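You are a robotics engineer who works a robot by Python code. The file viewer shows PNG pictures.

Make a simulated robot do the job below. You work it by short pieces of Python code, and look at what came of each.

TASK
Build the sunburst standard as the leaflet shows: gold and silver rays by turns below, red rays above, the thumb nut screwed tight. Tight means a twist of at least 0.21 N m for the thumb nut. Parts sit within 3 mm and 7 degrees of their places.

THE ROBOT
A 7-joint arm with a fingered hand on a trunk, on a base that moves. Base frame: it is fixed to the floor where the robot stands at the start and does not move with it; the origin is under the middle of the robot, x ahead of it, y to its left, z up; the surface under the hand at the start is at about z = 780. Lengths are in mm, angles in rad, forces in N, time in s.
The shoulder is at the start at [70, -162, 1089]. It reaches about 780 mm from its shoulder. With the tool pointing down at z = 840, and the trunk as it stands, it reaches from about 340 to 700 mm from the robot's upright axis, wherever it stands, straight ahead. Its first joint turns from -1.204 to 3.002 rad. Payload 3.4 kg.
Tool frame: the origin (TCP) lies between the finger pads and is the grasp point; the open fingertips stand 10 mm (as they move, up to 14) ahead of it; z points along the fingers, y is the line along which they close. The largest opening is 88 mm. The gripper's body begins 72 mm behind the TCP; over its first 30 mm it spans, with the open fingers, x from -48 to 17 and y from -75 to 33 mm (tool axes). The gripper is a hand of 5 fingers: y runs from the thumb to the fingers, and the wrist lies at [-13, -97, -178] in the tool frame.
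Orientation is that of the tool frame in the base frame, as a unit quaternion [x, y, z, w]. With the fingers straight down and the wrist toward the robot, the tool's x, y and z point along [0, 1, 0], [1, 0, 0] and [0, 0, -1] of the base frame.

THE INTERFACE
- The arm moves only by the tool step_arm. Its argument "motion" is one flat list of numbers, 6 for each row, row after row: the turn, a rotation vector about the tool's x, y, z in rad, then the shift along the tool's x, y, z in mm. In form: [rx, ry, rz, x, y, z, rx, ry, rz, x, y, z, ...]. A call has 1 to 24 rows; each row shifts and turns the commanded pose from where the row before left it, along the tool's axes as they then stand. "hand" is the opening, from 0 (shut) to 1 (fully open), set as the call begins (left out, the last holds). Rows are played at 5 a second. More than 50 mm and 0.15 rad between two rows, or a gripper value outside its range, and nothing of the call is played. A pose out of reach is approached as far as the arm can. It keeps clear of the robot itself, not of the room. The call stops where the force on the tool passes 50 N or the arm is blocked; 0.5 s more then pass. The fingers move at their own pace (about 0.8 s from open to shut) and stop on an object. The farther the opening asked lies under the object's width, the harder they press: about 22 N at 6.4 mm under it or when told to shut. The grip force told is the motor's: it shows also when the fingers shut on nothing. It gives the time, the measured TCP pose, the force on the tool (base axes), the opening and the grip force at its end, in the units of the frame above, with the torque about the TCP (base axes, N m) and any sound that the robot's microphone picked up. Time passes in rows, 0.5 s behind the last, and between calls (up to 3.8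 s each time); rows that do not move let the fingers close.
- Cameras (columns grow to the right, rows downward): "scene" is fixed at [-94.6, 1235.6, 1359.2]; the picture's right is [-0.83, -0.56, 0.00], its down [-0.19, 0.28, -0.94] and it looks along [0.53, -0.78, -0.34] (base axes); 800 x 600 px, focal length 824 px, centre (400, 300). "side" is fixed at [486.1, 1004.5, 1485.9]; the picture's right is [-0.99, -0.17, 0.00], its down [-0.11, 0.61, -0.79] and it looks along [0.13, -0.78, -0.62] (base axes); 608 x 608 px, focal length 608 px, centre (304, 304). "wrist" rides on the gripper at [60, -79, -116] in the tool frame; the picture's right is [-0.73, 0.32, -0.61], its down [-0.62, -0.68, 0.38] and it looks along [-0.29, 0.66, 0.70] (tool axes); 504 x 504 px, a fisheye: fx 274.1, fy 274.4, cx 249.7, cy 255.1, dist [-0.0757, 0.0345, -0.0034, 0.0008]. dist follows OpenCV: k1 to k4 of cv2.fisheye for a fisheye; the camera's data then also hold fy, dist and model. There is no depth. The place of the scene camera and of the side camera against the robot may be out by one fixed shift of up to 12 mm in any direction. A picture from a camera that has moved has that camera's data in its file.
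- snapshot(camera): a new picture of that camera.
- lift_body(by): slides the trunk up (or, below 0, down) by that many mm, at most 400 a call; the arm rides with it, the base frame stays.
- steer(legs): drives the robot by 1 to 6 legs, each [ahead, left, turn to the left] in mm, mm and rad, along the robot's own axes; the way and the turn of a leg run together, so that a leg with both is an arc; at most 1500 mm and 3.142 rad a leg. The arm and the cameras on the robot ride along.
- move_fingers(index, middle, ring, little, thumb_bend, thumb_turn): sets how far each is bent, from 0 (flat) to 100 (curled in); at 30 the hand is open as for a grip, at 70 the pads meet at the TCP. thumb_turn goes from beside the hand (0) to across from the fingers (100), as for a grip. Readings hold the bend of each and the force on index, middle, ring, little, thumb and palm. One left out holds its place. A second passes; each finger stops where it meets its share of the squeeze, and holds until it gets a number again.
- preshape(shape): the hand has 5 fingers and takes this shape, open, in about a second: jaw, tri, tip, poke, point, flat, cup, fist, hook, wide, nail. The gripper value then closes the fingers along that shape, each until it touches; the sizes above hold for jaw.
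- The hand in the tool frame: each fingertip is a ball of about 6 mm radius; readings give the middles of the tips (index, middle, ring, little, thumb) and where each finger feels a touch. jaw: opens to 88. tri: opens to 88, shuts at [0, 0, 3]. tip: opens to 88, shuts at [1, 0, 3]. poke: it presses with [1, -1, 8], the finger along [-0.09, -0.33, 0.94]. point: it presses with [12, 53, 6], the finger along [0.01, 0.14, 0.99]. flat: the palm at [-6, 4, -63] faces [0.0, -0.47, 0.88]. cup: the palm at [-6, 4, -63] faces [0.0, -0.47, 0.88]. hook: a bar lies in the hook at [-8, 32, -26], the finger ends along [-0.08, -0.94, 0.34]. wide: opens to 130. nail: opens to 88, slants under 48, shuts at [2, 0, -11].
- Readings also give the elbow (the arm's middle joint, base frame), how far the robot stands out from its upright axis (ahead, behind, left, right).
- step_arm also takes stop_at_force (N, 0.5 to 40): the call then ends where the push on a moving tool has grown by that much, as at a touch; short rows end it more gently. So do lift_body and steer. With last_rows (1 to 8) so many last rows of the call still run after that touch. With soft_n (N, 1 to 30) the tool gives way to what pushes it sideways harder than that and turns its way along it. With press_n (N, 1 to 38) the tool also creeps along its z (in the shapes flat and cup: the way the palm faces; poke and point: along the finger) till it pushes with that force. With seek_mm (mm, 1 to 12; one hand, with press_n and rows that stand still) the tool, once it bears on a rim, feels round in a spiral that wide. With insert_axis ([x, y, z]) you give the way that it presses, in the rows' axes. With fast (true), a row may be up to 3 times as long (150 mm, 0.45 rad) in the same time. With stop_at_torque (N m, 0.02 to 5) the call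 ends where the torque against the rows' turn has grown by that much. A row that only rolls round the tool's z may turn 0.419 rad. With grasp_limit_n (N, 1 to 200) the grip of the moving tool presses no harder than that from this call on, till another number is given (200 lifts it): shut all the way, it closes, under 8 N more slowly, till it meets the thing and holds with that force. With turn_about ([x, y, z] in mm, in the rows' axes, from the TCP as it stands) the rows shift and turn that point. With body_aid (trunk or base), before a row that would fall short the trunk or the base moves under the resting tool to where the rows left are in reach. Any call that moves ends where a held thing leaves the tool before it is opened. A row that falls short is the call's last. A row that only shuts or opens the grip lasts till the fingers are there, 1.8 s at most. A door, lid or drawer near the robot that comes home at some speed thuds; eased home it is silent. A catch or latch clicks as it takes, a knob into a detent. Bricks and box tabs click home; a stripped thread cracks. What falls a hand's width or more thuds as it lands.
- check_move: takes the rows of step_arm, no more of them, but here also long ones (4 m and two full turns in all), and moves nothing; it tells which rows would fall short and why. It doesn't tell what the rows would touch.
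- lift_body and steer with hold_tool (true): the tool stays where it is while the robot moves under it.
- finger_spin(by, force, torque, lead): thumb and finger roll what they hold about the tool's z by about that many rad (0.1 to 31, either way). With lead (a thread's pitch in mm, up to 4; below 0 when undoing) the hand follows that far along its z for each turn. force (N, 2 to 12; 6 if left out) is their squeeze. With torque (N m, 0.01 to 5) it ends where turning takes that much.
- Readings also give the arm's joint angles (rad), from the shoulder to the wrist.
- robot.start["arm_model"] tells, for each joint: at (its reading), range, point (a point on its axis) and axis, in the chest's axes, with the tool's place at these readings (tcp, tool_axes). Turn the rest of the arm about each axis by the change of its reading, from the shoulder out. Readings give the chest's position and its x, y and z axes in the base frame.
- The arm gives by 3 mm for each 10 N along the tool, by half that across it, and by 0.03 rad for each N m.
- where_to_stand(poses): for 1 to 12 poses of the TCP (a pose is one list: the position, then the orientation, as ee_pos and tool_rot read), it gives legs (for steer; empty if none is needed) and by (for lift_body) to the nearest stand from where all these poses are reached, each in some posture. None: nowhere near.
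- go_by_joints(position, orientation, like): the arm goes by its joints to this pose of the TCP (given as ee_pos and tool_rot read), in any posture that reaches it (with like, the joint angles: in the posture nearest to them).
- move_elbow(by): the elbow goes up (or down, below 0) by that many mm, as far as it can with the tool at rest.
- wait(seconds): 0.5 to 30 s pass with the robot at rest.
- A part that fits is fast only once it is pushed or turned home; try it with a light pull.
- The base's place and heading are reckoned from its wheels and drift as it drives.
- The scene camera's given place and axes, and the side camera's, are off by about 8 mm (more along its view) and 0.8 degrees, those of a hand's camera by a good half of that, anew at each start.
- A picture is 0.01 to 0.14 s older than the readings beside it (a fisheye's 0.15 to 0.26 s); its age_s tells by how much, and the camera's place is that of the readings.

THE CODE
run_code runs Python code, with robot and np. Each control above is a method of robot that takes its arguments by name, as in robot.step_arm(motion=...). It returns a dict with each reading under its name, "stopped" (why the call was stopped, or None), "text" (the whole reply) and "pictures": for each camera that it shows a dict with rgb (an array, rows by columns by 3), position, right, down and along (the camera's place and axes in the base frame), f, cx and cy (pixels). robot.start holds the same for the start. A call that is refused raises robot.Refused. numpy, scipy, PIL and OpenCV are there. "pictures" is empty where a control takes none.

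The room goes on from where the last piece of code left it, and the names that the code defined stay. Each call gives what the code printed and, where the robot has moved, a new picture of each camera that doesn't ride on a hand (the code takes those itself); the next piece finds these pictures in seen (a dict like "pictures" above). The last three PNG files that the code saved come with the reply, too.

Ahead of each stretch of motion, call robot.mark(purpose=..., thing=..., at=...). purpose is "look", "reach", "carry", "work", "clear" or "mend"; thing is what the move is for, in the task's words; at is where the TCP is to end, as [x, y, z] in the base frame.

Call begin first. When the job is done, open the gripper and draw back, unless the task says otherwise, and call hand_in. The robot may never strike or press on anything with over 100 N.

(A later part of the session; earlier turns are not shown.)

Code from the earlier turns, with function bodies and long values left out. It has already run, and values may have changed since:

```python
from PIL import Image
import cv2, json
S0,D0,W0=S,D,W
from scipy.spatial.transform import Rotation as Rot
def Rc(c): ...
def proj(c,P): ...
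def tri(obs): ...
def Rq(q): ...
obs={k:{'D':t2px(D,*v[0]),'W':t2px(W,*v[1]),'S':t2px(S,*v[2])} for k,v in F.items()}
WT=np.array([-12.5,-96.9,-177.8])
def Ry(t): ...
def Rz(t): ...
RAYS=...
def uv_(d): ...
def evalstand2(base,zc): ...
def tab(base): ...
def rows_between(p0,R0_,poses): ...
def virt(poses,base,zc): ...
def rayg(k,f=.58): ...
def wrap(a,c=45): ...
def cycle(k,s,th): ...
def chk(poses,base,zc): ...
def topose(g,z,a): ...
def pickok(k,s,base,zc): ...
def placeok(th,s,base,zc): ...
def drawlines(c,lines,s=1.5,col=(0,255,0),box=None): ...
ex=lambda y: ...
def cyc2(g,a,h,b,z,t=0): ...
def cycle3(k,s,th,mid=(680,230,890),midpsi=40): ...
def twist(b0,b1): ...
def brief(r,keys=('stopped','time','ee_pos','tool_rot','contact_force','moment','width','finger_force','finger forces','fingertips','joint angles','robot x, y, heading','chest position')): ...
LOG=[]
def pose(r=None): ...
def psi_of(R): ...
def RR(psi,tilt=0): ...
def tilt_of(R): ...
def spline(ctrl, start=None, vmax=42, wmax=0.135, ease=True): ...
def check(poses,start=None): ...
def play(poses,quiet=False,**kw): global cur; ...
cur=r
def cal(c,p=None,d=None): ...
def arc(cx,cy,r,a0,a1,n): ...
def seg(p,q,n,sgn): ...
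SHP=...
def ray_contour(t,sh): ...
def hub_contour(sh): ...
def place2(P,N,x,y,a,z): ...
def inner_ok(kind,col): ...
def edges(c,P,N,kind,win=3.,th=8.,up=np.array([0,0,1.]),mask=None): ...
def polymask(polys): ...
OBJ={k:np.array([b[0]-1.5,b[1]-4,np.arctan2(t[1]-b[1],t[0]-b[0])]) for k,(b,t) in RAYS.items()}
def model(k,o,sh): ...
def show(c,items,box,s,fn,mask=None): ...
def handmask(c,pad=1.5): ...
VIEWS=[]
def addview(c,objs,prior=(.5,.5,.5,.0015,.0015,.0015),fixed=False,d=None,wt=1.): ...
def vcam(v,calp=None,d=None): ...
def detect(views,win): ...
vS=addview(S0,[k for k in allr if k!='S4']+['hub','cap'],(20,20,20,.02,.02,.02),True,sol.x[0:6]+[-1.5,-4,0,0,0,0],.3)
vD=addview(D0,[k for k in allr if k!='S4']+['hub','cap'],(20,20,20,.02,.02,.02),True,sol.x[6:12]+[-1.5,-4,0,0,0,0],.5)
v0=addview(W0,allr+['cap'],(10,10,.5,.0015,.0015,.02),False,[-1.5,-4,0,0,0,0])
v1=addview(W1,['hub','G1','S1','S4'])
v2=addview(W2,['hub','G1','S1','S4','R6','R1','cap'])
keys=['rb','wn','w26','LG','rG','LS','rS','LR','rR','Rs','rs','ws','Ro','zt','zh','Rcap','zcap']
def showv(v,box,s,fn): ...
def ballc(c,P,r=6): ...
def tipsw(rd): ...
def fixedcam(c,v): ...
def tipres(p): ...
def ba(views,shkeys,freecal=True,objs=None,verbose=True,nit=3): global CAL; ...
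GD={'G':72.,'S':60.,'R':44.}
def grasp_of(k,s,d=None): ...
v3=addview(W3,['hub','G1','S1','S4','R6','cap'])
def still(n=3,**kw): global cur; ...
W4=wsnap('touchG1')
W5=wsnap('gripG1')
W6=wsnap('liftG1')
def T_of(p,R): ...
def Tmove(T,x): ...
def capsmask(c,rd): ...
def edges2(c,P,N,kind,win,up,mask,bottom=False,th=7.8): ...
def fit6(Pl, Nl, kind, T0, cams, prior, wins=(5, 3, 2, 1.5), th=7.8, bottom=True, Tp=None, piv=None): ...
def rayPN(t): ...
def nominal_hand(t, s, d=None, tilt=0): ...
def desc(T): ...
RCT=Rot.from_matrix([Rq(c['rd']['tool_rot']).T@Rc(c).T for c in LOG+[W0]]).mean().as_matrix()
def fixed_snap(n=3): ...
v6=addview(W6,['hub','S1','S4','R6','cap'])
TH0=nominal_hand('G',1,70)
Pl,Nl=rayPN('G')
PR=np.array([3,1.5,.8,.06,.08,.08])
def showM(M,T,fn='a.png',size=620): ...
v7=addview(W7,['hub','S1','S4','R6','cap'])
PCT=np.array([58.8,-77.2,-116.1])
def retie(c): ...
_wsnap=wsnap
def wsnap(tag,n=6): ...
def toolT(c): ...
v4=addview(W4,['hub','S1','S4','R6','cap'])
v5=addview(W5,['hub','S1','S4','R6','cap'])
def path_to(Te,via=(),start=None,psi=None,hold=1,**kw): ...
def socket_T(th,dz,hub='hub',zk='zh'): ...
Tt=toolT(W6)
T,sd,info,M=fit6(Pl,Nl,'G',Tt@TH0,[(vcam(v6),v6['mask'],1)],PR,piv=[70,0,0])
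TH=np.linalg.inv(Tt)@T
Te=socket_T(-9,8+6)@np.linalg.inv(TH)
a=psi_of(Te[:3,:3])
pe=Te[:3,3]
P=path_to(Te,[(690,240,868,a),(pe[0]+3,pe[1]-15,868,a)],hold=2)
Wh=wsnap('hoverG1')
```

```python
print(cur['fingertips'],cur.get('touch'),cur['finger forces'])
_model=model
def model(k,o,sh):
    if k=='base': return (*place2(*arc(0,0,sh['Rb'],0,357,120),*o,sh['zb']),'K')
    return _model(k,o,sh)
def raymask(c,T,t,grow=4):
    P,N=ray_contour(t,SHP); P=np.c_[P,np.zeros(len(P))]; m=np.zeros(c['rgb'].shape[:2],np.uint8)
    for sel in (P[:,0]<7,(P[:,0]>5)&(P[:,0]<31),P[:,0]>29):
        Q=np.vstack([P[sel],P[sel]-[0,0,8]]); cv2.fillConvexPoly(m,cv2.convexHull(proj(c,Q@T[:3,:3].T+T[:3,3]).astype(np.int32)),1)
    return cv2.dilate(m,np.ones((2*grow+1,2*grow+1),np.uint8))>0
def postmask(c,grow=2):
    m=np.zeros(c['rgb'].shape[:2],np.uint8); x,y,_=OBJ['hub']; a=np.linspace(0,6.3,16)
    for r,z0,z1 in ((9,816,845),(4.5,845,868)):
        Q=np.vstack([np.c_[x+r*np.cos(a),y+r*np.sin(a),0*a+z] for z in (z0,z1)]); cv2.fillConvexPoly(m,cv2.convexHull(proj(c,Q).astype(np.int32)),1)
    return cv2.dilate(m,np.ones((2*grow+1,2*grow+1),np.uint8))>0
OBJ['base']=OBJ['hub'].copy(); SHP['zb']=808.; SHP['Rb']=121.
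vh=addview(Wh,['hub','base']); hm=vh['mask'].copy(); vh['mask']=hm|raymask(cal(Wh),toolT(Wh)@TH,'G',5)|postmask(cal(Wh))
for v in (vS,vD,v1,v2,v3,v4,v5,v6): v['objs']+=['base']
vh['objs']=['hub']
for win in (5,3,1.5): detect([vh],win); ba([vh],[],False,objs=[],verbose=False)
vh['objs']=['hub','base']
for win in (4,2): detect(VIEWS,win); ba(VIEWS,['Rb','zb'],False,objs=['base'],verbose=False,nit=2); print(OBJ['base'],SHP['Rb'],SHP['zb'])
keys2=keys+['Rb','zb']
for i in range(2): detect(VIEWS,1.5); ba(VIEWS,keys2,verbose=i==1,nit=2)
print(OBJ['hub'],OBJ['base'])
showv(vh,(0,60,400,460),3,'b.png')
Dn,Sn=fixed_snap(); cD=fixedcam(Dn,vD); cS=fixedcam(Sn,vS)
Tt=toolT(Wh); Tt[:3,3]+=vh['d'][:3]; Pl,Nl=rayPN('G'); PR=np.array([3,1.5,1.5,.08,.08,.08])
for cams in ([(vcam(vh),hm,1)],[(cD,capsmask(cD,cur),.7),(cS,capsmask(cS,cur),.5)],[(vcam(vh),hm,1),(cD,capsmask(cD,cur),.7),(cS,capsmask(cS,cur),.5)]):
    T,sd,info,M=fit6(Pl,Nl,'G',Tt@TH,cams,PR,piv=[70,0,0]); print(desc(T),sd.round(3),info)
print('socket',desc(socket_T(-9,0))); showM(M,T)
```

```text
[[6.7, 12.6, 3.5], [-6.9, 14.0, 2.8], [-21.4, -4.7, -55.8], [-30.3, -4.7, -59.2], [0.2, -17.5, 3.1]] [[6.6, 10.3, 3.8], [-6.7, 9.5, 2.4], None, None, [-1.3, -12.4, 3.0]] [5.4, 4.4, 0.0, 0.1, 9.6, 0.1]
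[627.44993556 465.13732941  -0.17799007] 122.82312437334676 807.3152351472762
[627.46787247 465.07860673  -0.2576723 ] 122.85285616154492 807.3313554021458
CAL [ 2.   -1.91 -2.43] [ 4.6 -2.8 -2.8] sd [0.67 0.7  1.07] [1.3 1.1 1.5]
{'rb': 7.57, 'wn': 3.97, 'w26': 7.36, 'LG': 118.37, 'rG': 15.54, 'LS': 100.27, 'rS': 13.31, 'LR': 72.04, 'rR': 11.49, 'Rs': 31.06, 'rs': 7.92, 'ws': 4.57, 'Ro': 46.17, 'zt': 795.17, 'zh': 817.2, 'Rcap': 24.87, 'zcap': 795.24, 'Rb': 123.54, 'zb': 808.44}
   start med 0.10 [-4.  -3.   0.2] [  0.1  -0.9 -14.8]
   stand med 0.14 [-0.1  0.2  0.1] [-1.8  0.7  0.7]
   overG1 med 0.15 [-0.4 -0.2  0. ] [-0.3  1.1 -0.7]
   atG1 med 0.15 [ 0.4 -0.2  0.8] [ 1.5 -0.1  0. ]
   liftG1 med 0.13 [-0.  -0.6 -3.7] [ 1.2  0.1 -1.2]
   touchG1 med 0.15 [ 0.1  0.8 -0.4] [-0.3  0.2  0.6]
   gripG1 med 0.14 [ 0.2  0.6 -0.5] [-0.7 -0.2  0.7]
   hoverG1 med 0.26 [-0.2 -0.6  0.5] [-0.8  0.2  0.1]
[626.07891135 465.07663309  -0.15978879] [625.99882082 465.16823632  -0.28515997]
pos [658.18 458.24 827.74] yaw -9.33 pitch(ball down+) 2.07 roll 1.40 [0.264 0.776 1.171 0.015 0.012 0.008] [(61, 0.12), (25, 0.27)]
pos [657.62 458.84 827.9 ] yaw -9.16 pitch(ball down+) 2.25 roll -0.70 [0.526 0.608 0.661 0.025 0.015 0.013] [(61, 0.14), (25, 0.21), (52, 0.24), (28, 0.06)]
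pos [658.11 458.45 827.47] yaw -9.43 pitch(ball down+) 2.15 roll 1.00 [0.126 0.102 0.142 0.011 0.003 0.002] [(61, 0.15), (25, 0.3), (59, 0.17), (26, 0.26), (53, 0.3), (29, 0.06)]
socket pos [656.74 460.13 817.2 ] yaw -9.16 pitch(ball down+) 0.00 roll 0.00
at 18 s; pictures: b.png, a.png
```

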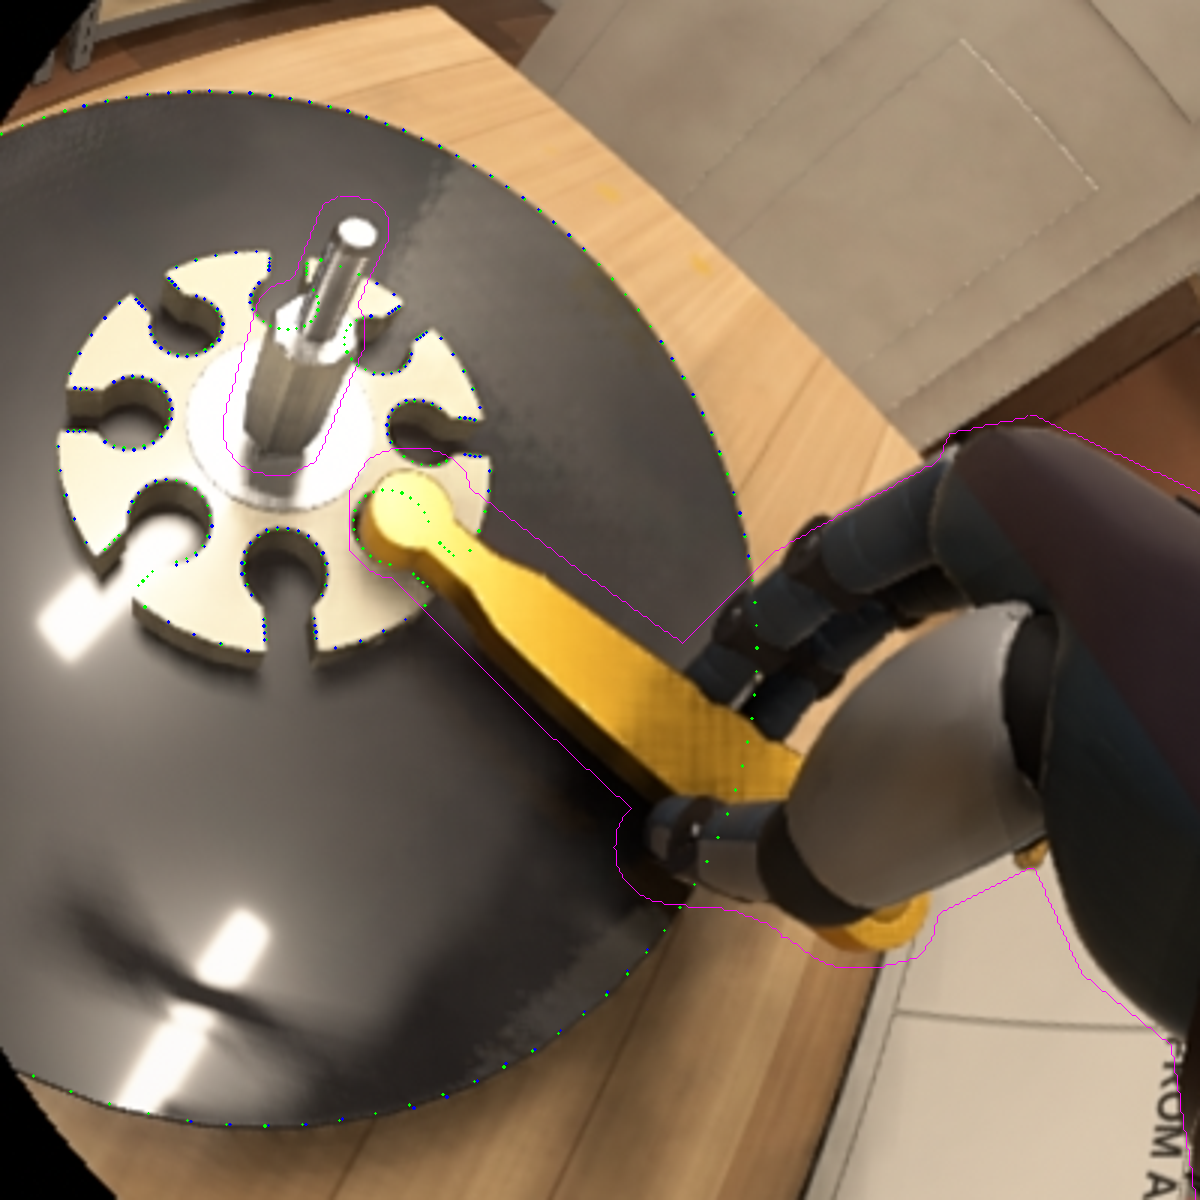

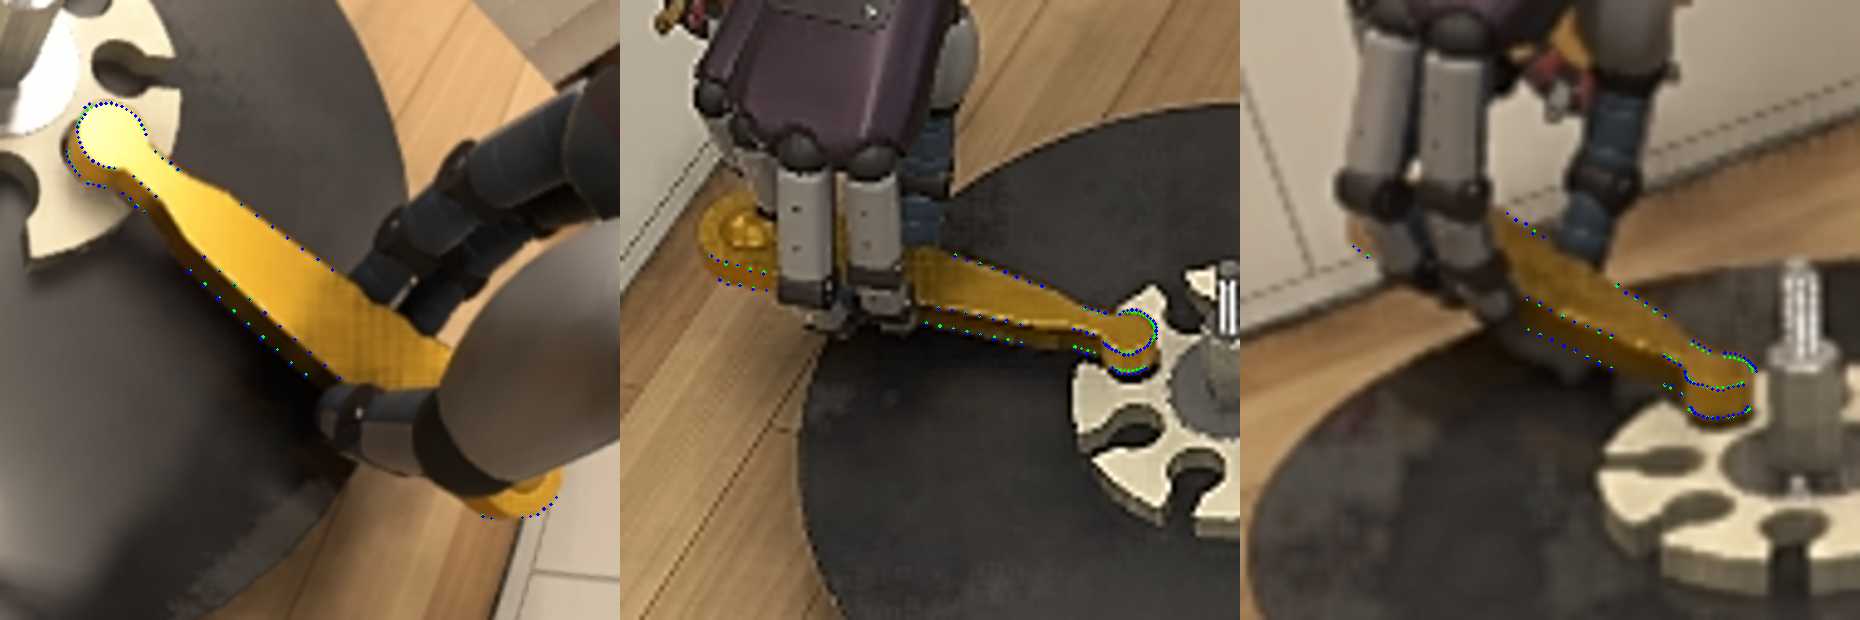

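```python
def correct_to(Tray,Ttarget,Ttool,n=2,hold=2,**kw):
    # move the tool by the rigid motion that takes the part from Tray to Ttarget
    p,R=pose(); Th=np.linalg.inv(Ttool)@Tray; Dl=Th@np.linalg.inv(Tray)@Ttarget@np.linalg.inv(Th)
    w=Rot.from_matrix(Dl[:3,:3]).as_rotvec(); P=[(p+R@Dl[:3,3]*t,R@Rot.from_rotvec(w*t).as_matrix()) for t in np.arange(1,n+1)/n]
    return play(P+[P[-1]]*hold,**kw)
def pitched(T,deg): return T@T_of(np.zeros(3),Ry(-np.radians(deg)))
def measure(t,TH,tag,objs=('hub','base'),show_=True,use=(1,.7,.5),prior=None):
    c=wsnap(tag); v=addview(c,objs); hm=v['mask'].copy(); v['mask']=hm|raymask(cal(c),toolT(c)@TH,t,5)|postmask(cal(c))
    for win in (4,2,1.5): detect([v],win); ba([v],[],False,objs=[],verbose=False,nit=2)
    Dn,Sn=fixed_snap(); cD=fixedcam(Dn,vD); cS=fixedcam(Sn,vS); Pl,Nl=rayPN(t)
    Tt=toolT(c); dR=Rot.from_rotvec(v['d'][3:]).as_matrix(); Tt=T_of(c['position']+v['d'][:3]+dR@(Tt[:3,3]-c['position']),dR@Tt[:3,:3])
    cams=[(vcam(v),hm,use[0]),(cD,capsmask(cD,cur),use[1]),(cS,capsmask(cS,cur),use[2])]; cams=[x for x in cams if x[2]>0]
    T,sd,info,M=fit6(Pl,Nl,t,Tt@TH,cams,PR if prior is None else prior,piv=[GD[t],0,0])
    print('view d',v['d'][:3].round(2),(v['d'][3:]*1e3).round(1),{k:int((m[2]>0).sum()) for k,m in v['m'].items()}); print('ray',desc(T),sd[:3].round(2),info)
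    if show_: showM(M,T)
    return T,Tt,np.linalg.inv(Tt)@T,v,cams
def off(T,Ts): 
    D=np.linalg.inv(Ts)@T; return 'offset along %.2f across %.2f height %.2f yaw %.2f'%(*D[:3,3],np.degrees(np.arctan2(D[1,0],D[0,0])))
r=correct_to(T,pitched(socket_T(-9,9.2),0.7),Tt)
TH=np.linalg.inv(Tt)@T
T,Tt,TH,v,cams=measure('G',TH,'hoverG1b'); print(off(T,socket_T(-9,0)))
```

```text
t 18.8 pos [729.4 450.2 829.2] psi 82.07 err [ 1.  -0.7  1.1] [ 0.04 -0.16 -0.22] F [-0.5, -0.3, -0.3] w 15.9 q [ 1.67  0.9  -2.03  1.48  2.1  -0.59 -0.66] zc 1089.5 stopped: None
view d [-1.59 -0.2  -0.16] [-1.4  1.2  0.8] {'hub': 165, 'base': 53}
ray pos [656.26 459.89 826.75] yaw -9.34 pitch(ball down+) 0.83 roll -0.26 [0.12 0.1  0.14] [(61, 0.17), (26, 0.31), (56, 0.14), (24, 0.16), (52, 0.26), (30, 0.31)]
offset along -0.44 across -0.32 height 9.55 yaw -0.18
at 19 s; pictures: scene, side, a.png
```

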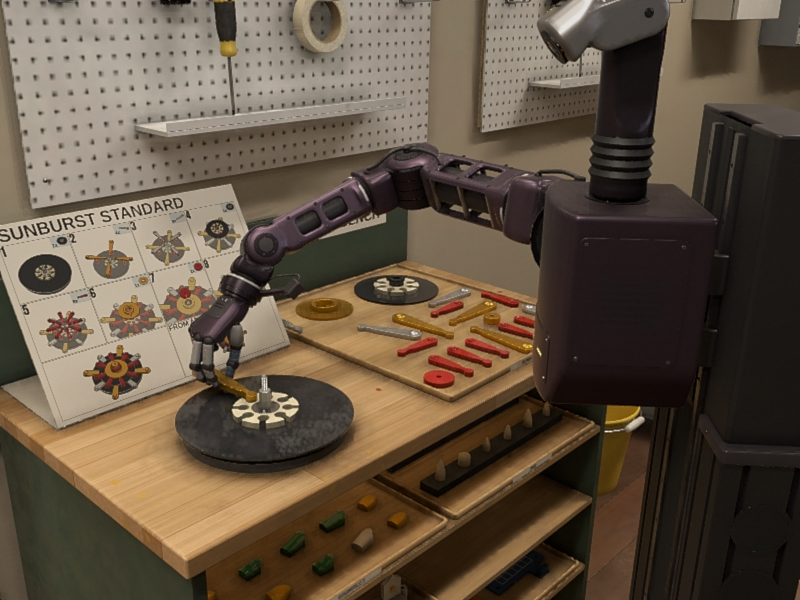

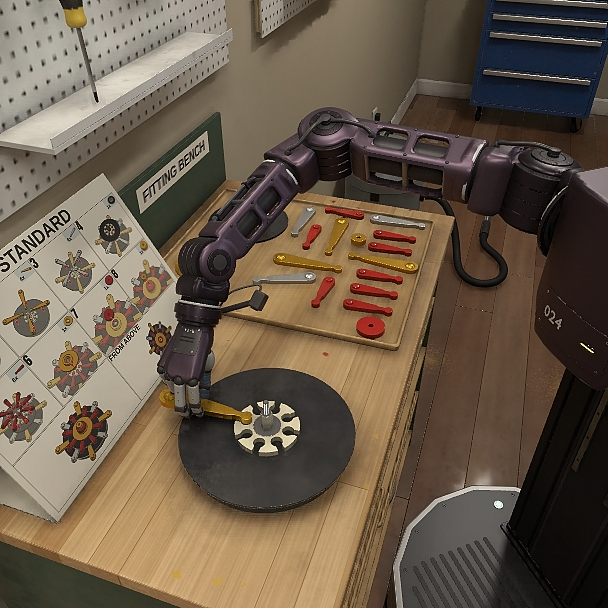

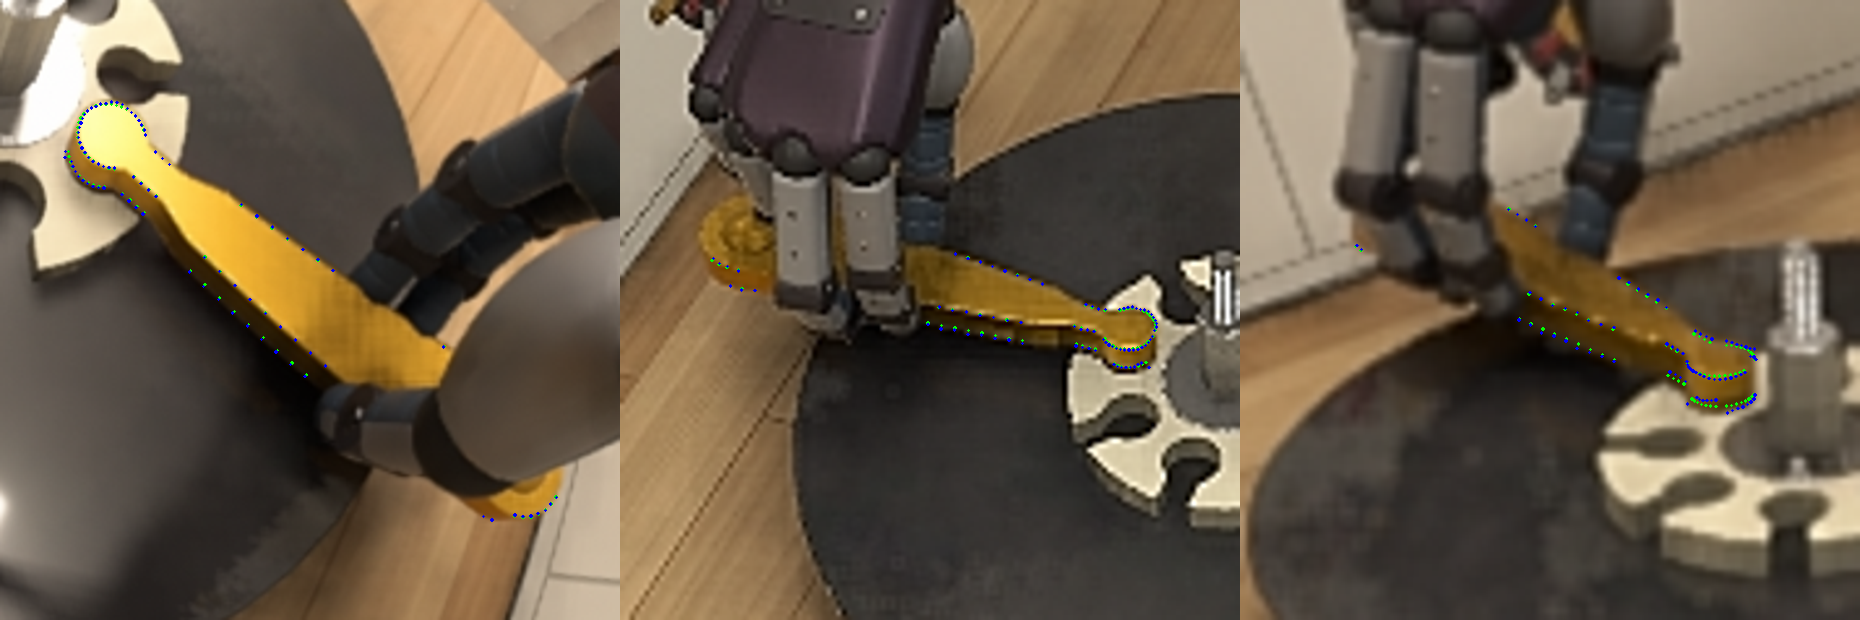

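```python
def tool_for(Tray,Ttarget,Ttool):
    p,R=pose(); Th=np.linalg.inv(Ttool)@Tray; Dl=Th@np.linalg.inv(Tray)@Ttarget@np.linalg.inv(Th); return p+R@Dl[:3,3],R@Dl[:3,:3]
def lower(T,Tt,th,hs,f=2.5,pitch=.7,hub='hub',zk='zh',**kw):
    P=[tool_for(T,pitched(socket_T(th,h,hub,zk),pitch),Tt) for h in hs]
    return play(P+[P[-1]],stop_at_force=f,**kw)
r=lower(T,Tt,-9,[9.0,7.5,5.5,3,1,-0.5])
print(r['finger forces'],r.get('touch'))
T,Tt,TH2,v,cams=measure('G',TH,'downG1'); print(off(T,socket_T(-9,0)))
```

```text
t 20.4 pos [726.8 449.9 818.9] psi 81.94 err [-3.1 -0.8 -0.1] [ 0.1   0.35 -0.29] F [0.5, -1.2, -0.2] w 16.5 q [ 1.63  0.9  -2.01  1.46  2.12 -0.58 -0.68] zc 1089.5 stopped: None
[5.4, 4.6, 0.1, 0.0, 11.0, 0.0] [[7.4, 9.9, 2.2], [-7.0, 10.7, 2.9], None, None, [-1.3, -12.7, 3.0]]
view d [0.47 0.21 0.35] [ 1.6 -0.5  0.1] {'hub': 176, 'base': 55}
ray pos [656.23 459.94 820.  ] yaw -8.95 pitch(ball down+) -1.28 roll 0.67 [0.11 0.1  0.13] [(57, 0.15), (14, 0.18), (59, 0.12), (26, 0.11), (52, 0.18), (23, 0.15)]
offset along -0.48 across -0.28 height 2.80 yaw 0.21
at 20 s; pictures: scene, side, a.png
```

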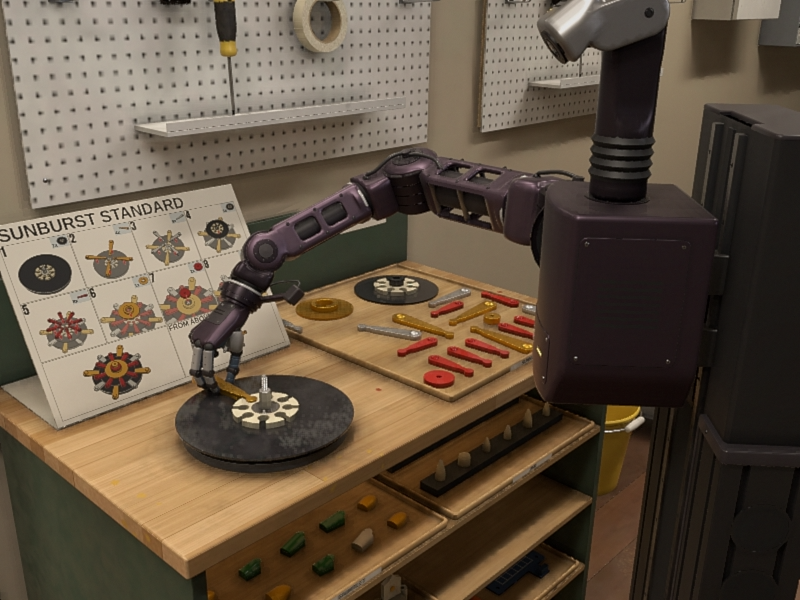

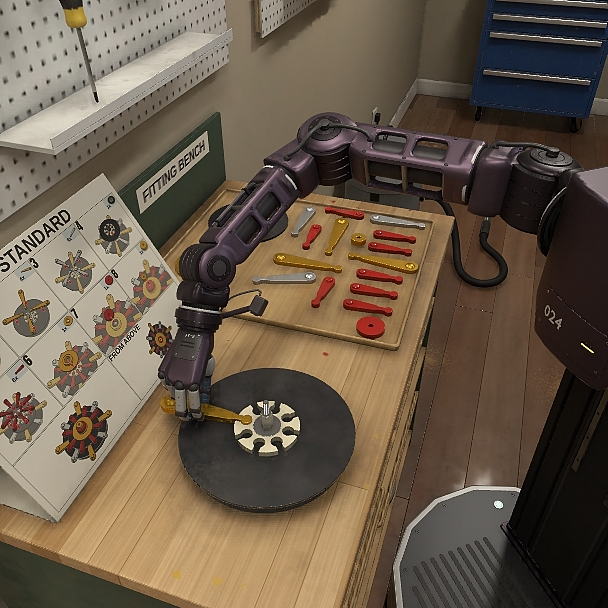

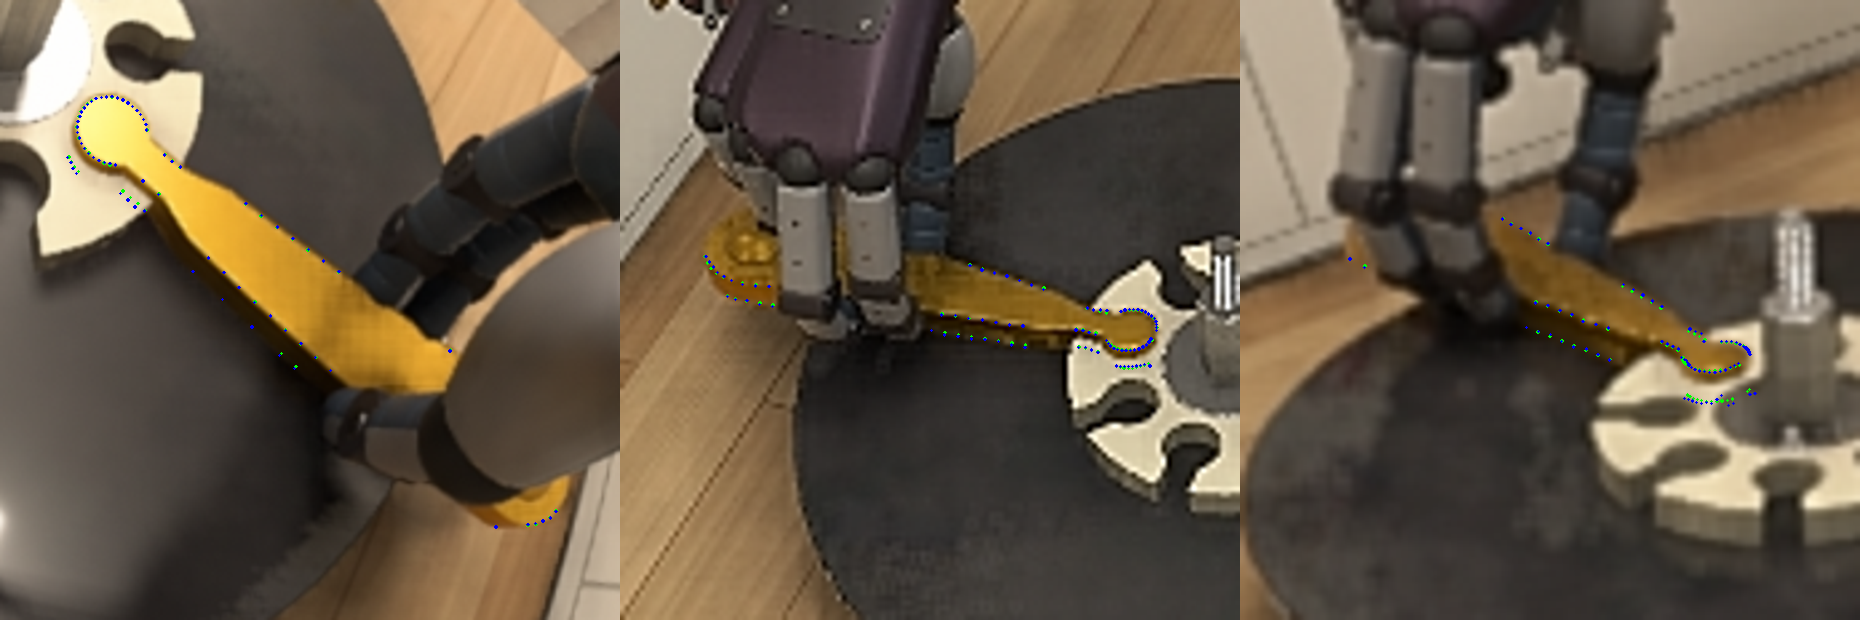

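```python
p,R=pose(); u=np.r_[uv_(-9),0]
r=play([(p+.4*u-[0,0,.7],R),(p+.4*u-[0,0,1.5],R),(p+.4*u-[0,0,1.5],R)],stop_at_force=2.5); print(r['finger forces'],r.get('touch'))
robot.mark(purpose='clear',thing='gold ray',at=[float(p[0]),float(p[1]),850.])
r=still(2,hand=0.36)
T,Tt,TH2,v,cams=measure('G',TH,'relG1'); print(off(T,socket_T(-9,0)))
```

```text
t 21.6 pos [726.9 450.3 818.9] psi 82.06 err [-0.3  0.5  1.5] [-0.12 -0.11  0.11] F [0.3, 0.8, -0.4] w 16.5 q [ 1.63  0.9  -2.01  1.46  2.12 -0.59 -0.68] zc 1089.4 stopped: stopped in row 3: the force on the tool changed by as much as was asked; the commanded pose now lies on the row's line, as far along as the tool got
[5.5, 4.7, 0.1, 0.0, 10.2, 0.0] [[6.6, 10.7, 2.8], [-7.5, 10.3, 3.5], None, None, [-0.9, -13.2, 3.2]]
t 23.1 [729.4, 451.5, 820.2] F [0.6, -0.7, 2.0] M [-0.05, 0.03, 0.0] w 33.7 grip 0.1 [0.0, 0.0, 0.0, 0.0, 1.5, 0.0] tips [[7.9, 22.2, 3.1], [-6.8, 22.0, 3.0], [0.0, -25.3, 1.4]] touch [None, None, None, None, [2.0, -28.4, 10.1]] None {'mean force': [0.2, 0.28, 1.53]}
view d [-1.01 -0.68 -0.73] [-1.4  0.5  1.3] {'hub': 164, 'base': 53}
ray pos [655.8  460.22 817.67] yaw -7.74 pitch(ball down+) -0.41 roll -0.81 [0.13 0.14 0.19] [(64, 0.23), (10, 0.24), (46, 0.15), (23, 0.2), (46, 0.17), (22, 0.23)]
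offset along -0.94 across -0.07 height 0.47 yaw 1.42
at 23 s; pictures: scene, side, a.png
```

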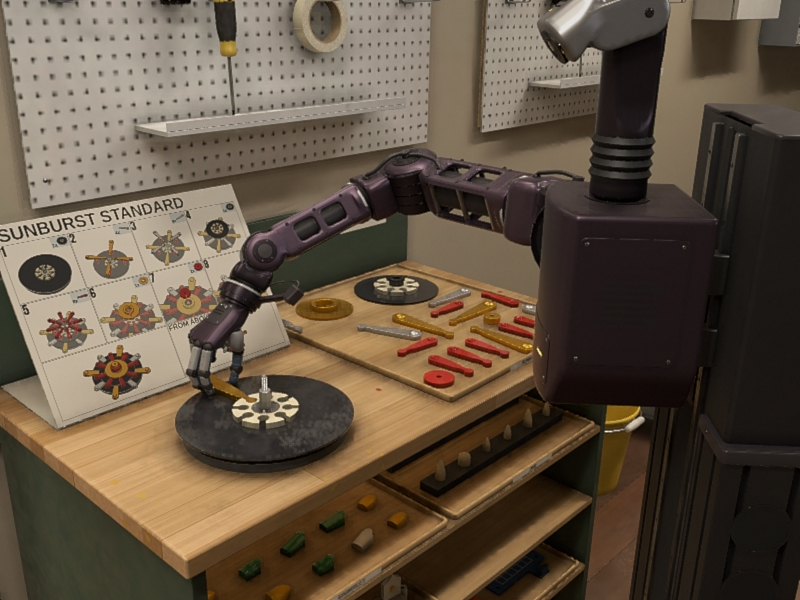

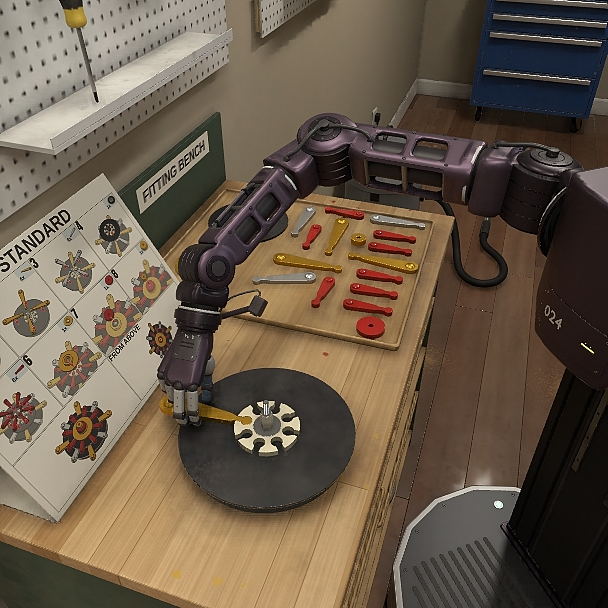

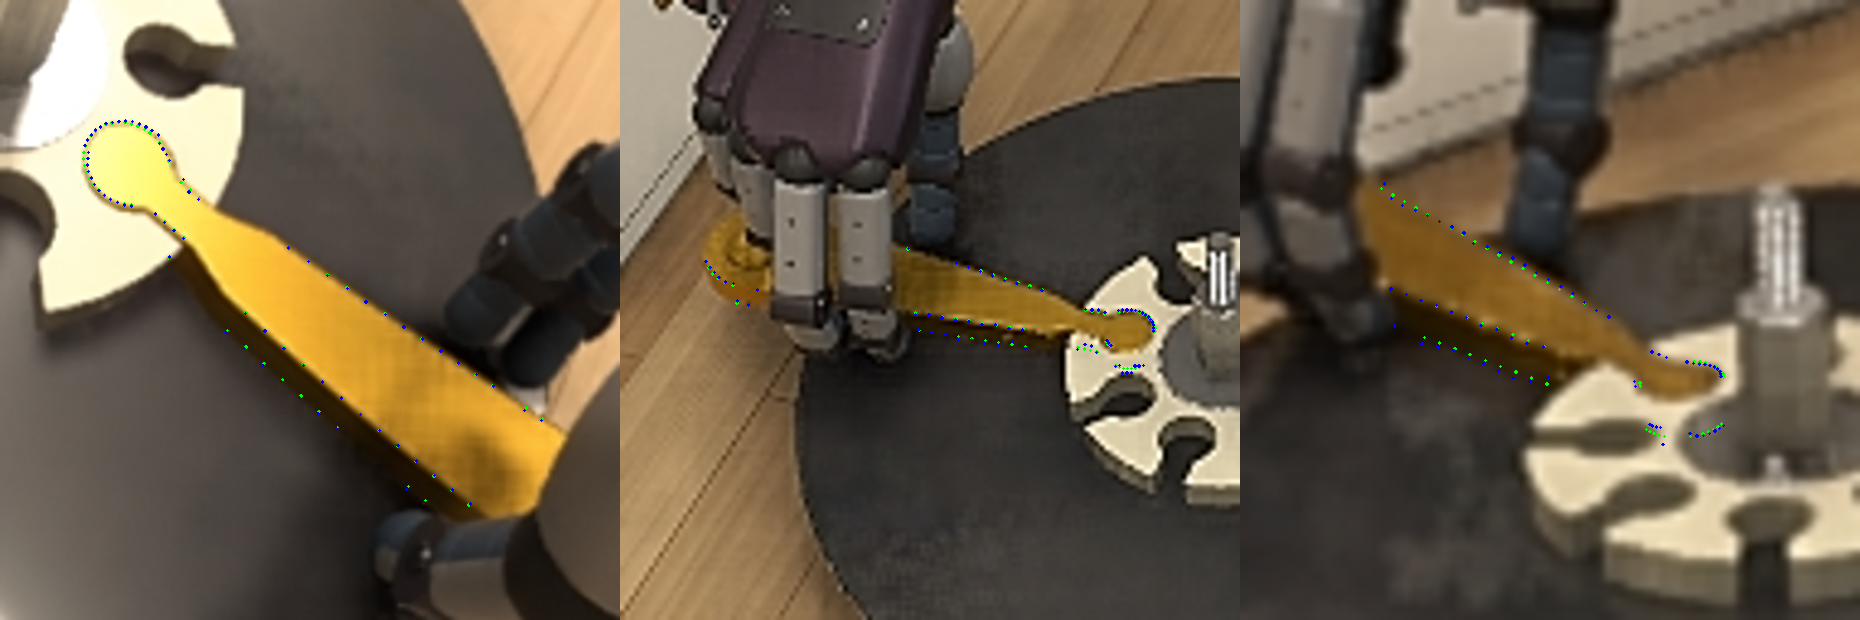

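```python
cS0=vcam(vS); cD0=vcam(vD); cW0=vcam(v0)
C3={'S':cS0,'D':cD0,'W':cW0}
GEO={k:tri([(C3[n],uv) for n,uv in obs[k].items()]) for k in ('lf_tr','lf_br','lf_bl','nut','ring','disc','post')}
for k,x in GEO.items(): print(k,x[0].round(1),x[1])
print('shelf',tri([(cS0,(243/1.5,205/1.5)),(cD0,(100/1.8,276/1.8))]),tri([(cS0,(608/1.5,160/1.5)),(cD0,(418/1.8,72/1.8)),(cW0,(768/2,212/2))]))
print('post',tri([(cS0,obs['post']['S']),(cD0,obs['post']['D']),(vcam(vh),(357/3,60+233/3))]))
LA,LB,LC=GEO['lf_br'][0],GEO['lf_bl'][0],GEO['lf_tr'][0]
def handpts(opening=34):
    y=opening/2+6; L=[]
    for x in (7,-7): L+=[((x,y+2,3),(x,y+18,-22),8),((x,y+18,-22),(x,32,-62),10),((x,32,-62),(x,-40,-140),16)]
    for x in (-24,-40): L+=[((x,-5,-48),(x,22,-30),9),((x,22,-30),(x,25,-62),9),((x,25,-62),(x+8,-40,-140),16)]
    L+=[((0,-y-2,2),(0,-y-12,-25),8),((0,-y-12,-25),(0,-40,-80),13),((-10,-50,-115),tuple(WT),42),((60,-79,-116),(66,-90,-130),24)]
    P=[];Rr=[]
    for a,b,r in L:
        for t in np.linspace(0,1,5): P.append(np.array(a)*(1-t)+np.array(b)*t); Rr.append(r)
    return np.array(P,float),np.array(Rr,float)
def dist_world(X):
    hx,hy,_=OBJ['hub']; rr=np.hypot(X[:,0]-hx,X[:,1]-hy); d={}
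    cyl=lambda rr,r,z:np.hypot(np.maximum(rr-r,0),np.maximum(X[:,2]-z,0))
    d['post']=np.minimum(cyl(rr,9,847),cyl(rr,4,867))
    e1=LB-LA;e2=LC-LA; e2=e2-e1*(e2@e1)/(e1@e1); a=np.clip((X-LA)@e1/(e1@e1),0,1); b=np.clip((X-LA)@e2/(e2@e2),0,1)
    d['leaflet']=np.linalg.norm(X-(LA+a[:,None]*e1+b[:,None]*e2),axis=1)
    d['wall']=(0.986*925-0.167*100)+12-(X[:,0]*.986-X[:,1]*.167)
    if DISC_IN_TRAY: d['disc']=cyl(np.hypot(X[:,0]-GEO['disc'][0][0],X[:,1]-GEO['disc'][0][1]),47,820)
    return d
DISC_IN_TRAY=True
def clearance(poses,TH=None,t=None,opening=34):
    P,Rr=handpts(opening)
    if TH is not None:
        Q=rayPN(t)[0][::2]; Q=np.vstack([Q,Q-[0,0,8]]); P=np.vstack([P,Q@TH[:3,:3].T+TH[:3,3]]); Rr=np.r_[Rr,np.zeros(len(Q))]
    best={}; poses=[pose()]+list(poses) if 0 else list(poses)
    for (p0,R0_),(p1,R1) in zip(poses[:-1],poses[1:]):
        for s in (0,.25,.5,.75,1):
            X=(p0+P@R0_.T)*(1-s)+(p1+P@R1.T)*s
            for k,x in dist_world(X).items(): best[k]=min(best.get(k,1e9),(x-Rr).min())
    return {k:round(float(x)) for k,x in best.items()}
def Tpose(T): return T[:3,3],T[:3,:3]
def arcvia(p0,a0,p1,a1,z,bulge=690,midpsi=None):
    # one outward control point between tray and hub keeps the wrist off the shoulder
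    ym=np.clip(240,min(p0[1],p1[1]),max(p0[1],p1[1])); 
    return [(bulge,ym,z,(a0+a1)/2 if midpsi is None else midpsi)]
def plan_reach(k,s,start,bulge=None,midpsi=None,zt=865,d=None,tilt=0,zend=800.):
    g,a=grasp_of(k,s,d); p0,R0_=start; a0=wrap(psi_of(R0_)); via=[]
    if p0[2]<zt-10: via.append((p0[0],p0[1],zt,a0,tilt_of(R0_)))
    if bulge: via+=[(*v,tilt/2) for v in arcvia(p0,a0,g,a,zt+5,bulge,midpsi)]
    via.append((g[0],g[1],zt-10,a,tilt))
    return path_to(T_of([*g,zend],RR(a,tilt)),via,start,psi=a,hold=0)
def plan_carry(k,s,th,start,bulge=None,midpsi=None,zt=870,TH=None,hub='hub',zk='zh',h=16,tilt=0,extra=()):
    TH=nominal_hand(k[0],s,None,tilt) if TH is None else TH; Te=socket_T(th,h,hub,zk)@np.linalg.inv(TH); p0,R0_=start; a0=wrap(psi_of(R0_)); a=wrap(psi_of(Te[:3,:3])); pe=Te[:3,3]
    lift=[(p0+[0,0,z],R0_) for z in (6,)]
    via=[(p0[0],p0[1],zt-15,a0,tilt)]+[(*v,tilt) for v in extra]
    if bulge: via+=[(*v,tilt) for v in arcvia(p0,a0,pe,a,zt+5,bulge,midpsi)]
    via.append((pe[0],pe[1],zt+5,a,tilt))
    return lift+path_to(Te,via,lift[-1],psi=a,hold=2)
def vcheck(paths,dz):
    # rows of several stretches, thinned to 24, as if the trunk stood dz higher
    n=24//len(paths); Q=[]
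    for P in paths: Q+=[P[i] for i in np.unique(np.linspace(0,len(P)-1,n+1)[1:].round().astype(int))]
    p0,R0_=pose(); return check([(p-[0,0,dz],R) for p,R in Q])[:150]
p,R=pose()
for k,s,th in (('G3',1,261),('G4',-1,171),('G2',-1,81)):
    for dz in (60,110):
        st_=(p+[0,0,dz],R); A=plan_reach(k,s,st_); B=plan_carry(k,s,th,A[-1],bulge=690,midpsi=40 if k!='G4' else None)
        print(k,dz,len(A),len(B),vcheck([A,B],dz),clearance(A),clearance(B,nominal_hand('G',s),'G'))
```

```text
lf_tr [ 933.7  191.5 1046.3] [array([-0.3, -0.1]), array([ 0.2, -0.4]), array([-0.3,  0.2])]
lf_br [788.7 218.4 786.6] [array([-0.1, -0.6]), array([-0.4, -0.1]), array([-0.5,  0.5])]
lf_bl [864.4 630.9 784.8] [array([-0.5,  0.2]), array([ 0.4, -0.5])]
nut [539.2 -67.3 802.8] [array([0., 0.]), array([ 0.2, -0.4]), array([0.3, 0.2])]
ring [836.1  58.1 804.2] [array([-0.1,  0.5]), array([ 0.1, -0.4]), array([ 0. , -0.1])]
disc [ 783.  -115.9  816.3] [array([-0.4, -0.2]), array([0.3, 0.1]), array([0.1, 0.2])]
post [626.9 462.9 863.3] [array([ 0.4, -0.3]), array([-0.3,  0.4])]
shelf (array([ 898.30848525,  366.40948304, 1157.17452878]), [array([ 1.3, -1.6]), array([-1.1,  2.3])]) (array([ 807.83041736, -178.79409685, 1154.03960339]), [array([-0.2, -0.2]), array([ 0.2, -1.6]), array([-1.6,  0.6])])
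post (array([625.79740361, 465.14383534, 865.36154536]), [array([-0.2, -0.9]), array([0.2, 0.7]), array([-0.9,  0.9])])
G3 60 16 18  {'post': 84, 'leaflet': 105, 'wall': 208, 'disc': 100} {'post': 15, 'leaflet': 116, 'wall': 223, 'disc': 100}
G3 110 16 18  {'post': 100, 'leaflet': 123, 'wall': 208, 'disc': 100} {'post': 15, 'leaflet': 116, 'wall': 223, 'disc': 100}
G4 60 15 19  {'post': 70, 'leaflet': 111, 'wall': 211, 'disc': 232} {'post': 6, 'leaflet': 97, 'wall': 234, 'disc': 192}
G4 110 15 19  {'post': 85, 'leaflet': 134, 'wall': 211, 'disc': 232} {'post': 6, 'leaflet': 97, 'wall': 234, 'disc': 192}
G2 60 24 28 row 5, 6, 7, 8, 9, 10, 11, 12, 13, 14, 15, 16, 17, 18 (row 5: joint 3, 6 at its end (1 is at the shoulder); short by 19.0 mm and 0.14 rad; another pos {'post': 75, 'leaflet': 86, 'wall': 126, 'disc': 119} {'post': -3, 'leaflet': 102, 'wall': 182, 'disc': 102}
G2 110 24 28 row 5, 6, 7, 8, 9, 10, 11, 12, 13, 14, 15, 16, 17, 18, 19, 20, 21, 22, 23, 24 (row 5: joint 3, 6 at its end (1 is at the shoulder); short by 10.0 mm a {'post': 93, 'leaflet': 98, 'wall': 126, 'disc': 119} {'post': -3, 'leaflet': 102, 'wall': 182, 'disc': 102}
at 23 s; pictures: scene, side
```

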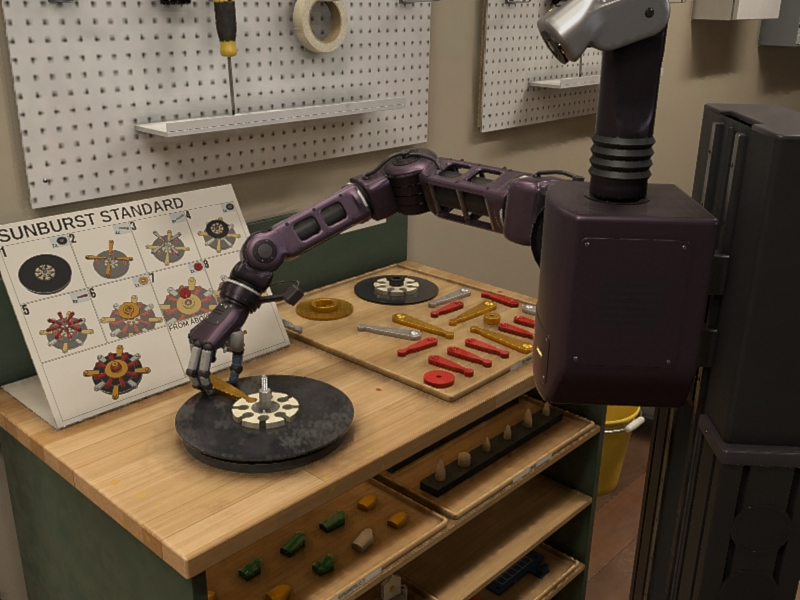

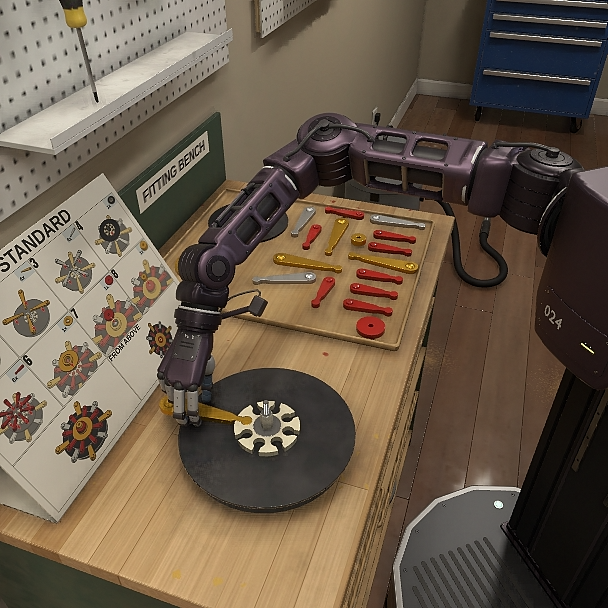

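```python
INTRAY=set(RAYS)-{'G1'}
def lift(by,**kw):
    global cur
    r=robot.lift_body(by=by,**kw); cur=r; print('lift',r['ee_pos'],r['chest position'],r['stopped']); return r
def look_tray(tag,k):
    c=wsnap(tag); cc=cal(c); cp=cc['position']
    objs=[j for j in list(INTRAY)+(['cap'] if CAP_IN_TRAY else []) if np.linalg.norm(OBJ[j][:2]-cp[:2])<260]
    v=addview(c,objs,prior=(.8,.8,1.2,.002,.002,.002))
    for win in (4,2,1.5): detect([v],win); ba([v],[],False,objs=[],verbose=False,nit=2)
    Tt=toolT(c); dR=Rot.from_rotvec(v['d'][3:]).as_matrix(); Tt=T_of(c['position']+v['d'][:3]+dR@(Tt[:3,3]-c['position']),dR@Tt[:3,:3])
    print('view d',v['d'][:3].round(2),(v['d'][3:]*1e3).round(1),{j:int((m[2]>0).sum()) for j,m in v['m'].items()})
    showv(v,np.array((0,60,400,480)),2.4,'a.png')
    return v,Tt
CAP_IN_TRAY=True
robot.mark(purpose='clear',thing='gold ray',at=[728.,451.,880.])
lift(60)
k,s='G3',1
A=plan_reach(k,s,pose(),zend=802); A+=[A[-1]]; print(len(A),check(A),clearance(A))
g,a=grasp_of(k,s); robot.mark(purpose='reach',thing='gold ray',at=[float(g[0]),float(g[1]),797.])
r=play(A,stop_at_force=None) if 0 else play(A)
v,Tt=look_tray('atG3',k); print(Tt[:3,3],g,a)
```

```text
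lift [728.3, 451.6, 878.3] [145.8, 346.4, 1147.3] None
17  {'post': 82, 'leaflet': 105, 'wall': 209, 'disc': 100}
t 28.7 pos [587.9 -94.3 803.6] psi -2.27 err [ 1.9 -2.2  1.6] [0.   0.   0.03] F [-0.6, -0.5, -1.0] w 32.3 q [ 1.76  2.27 -2.18  1.65  1.38 -0.48  0.02] zc 1148.9 stopped: None
view d [-1.67  0.12 -0.34] [ 0.2 -1.  -0.1] {'R4': 38, 'S2': 38, 'S3': 29, 'G4': 49, 'G2': 98, 'S1': 90, 'R7': 24, 'G3': 68, 'R5': 32, 'R8': 42, 'R6': 10}
[586.33939404 -94.16139823 803.32035858] [586.02069427 -92.09881086] -2.3003386340319594
at 29 s; pictures: scene, side, a.png
```

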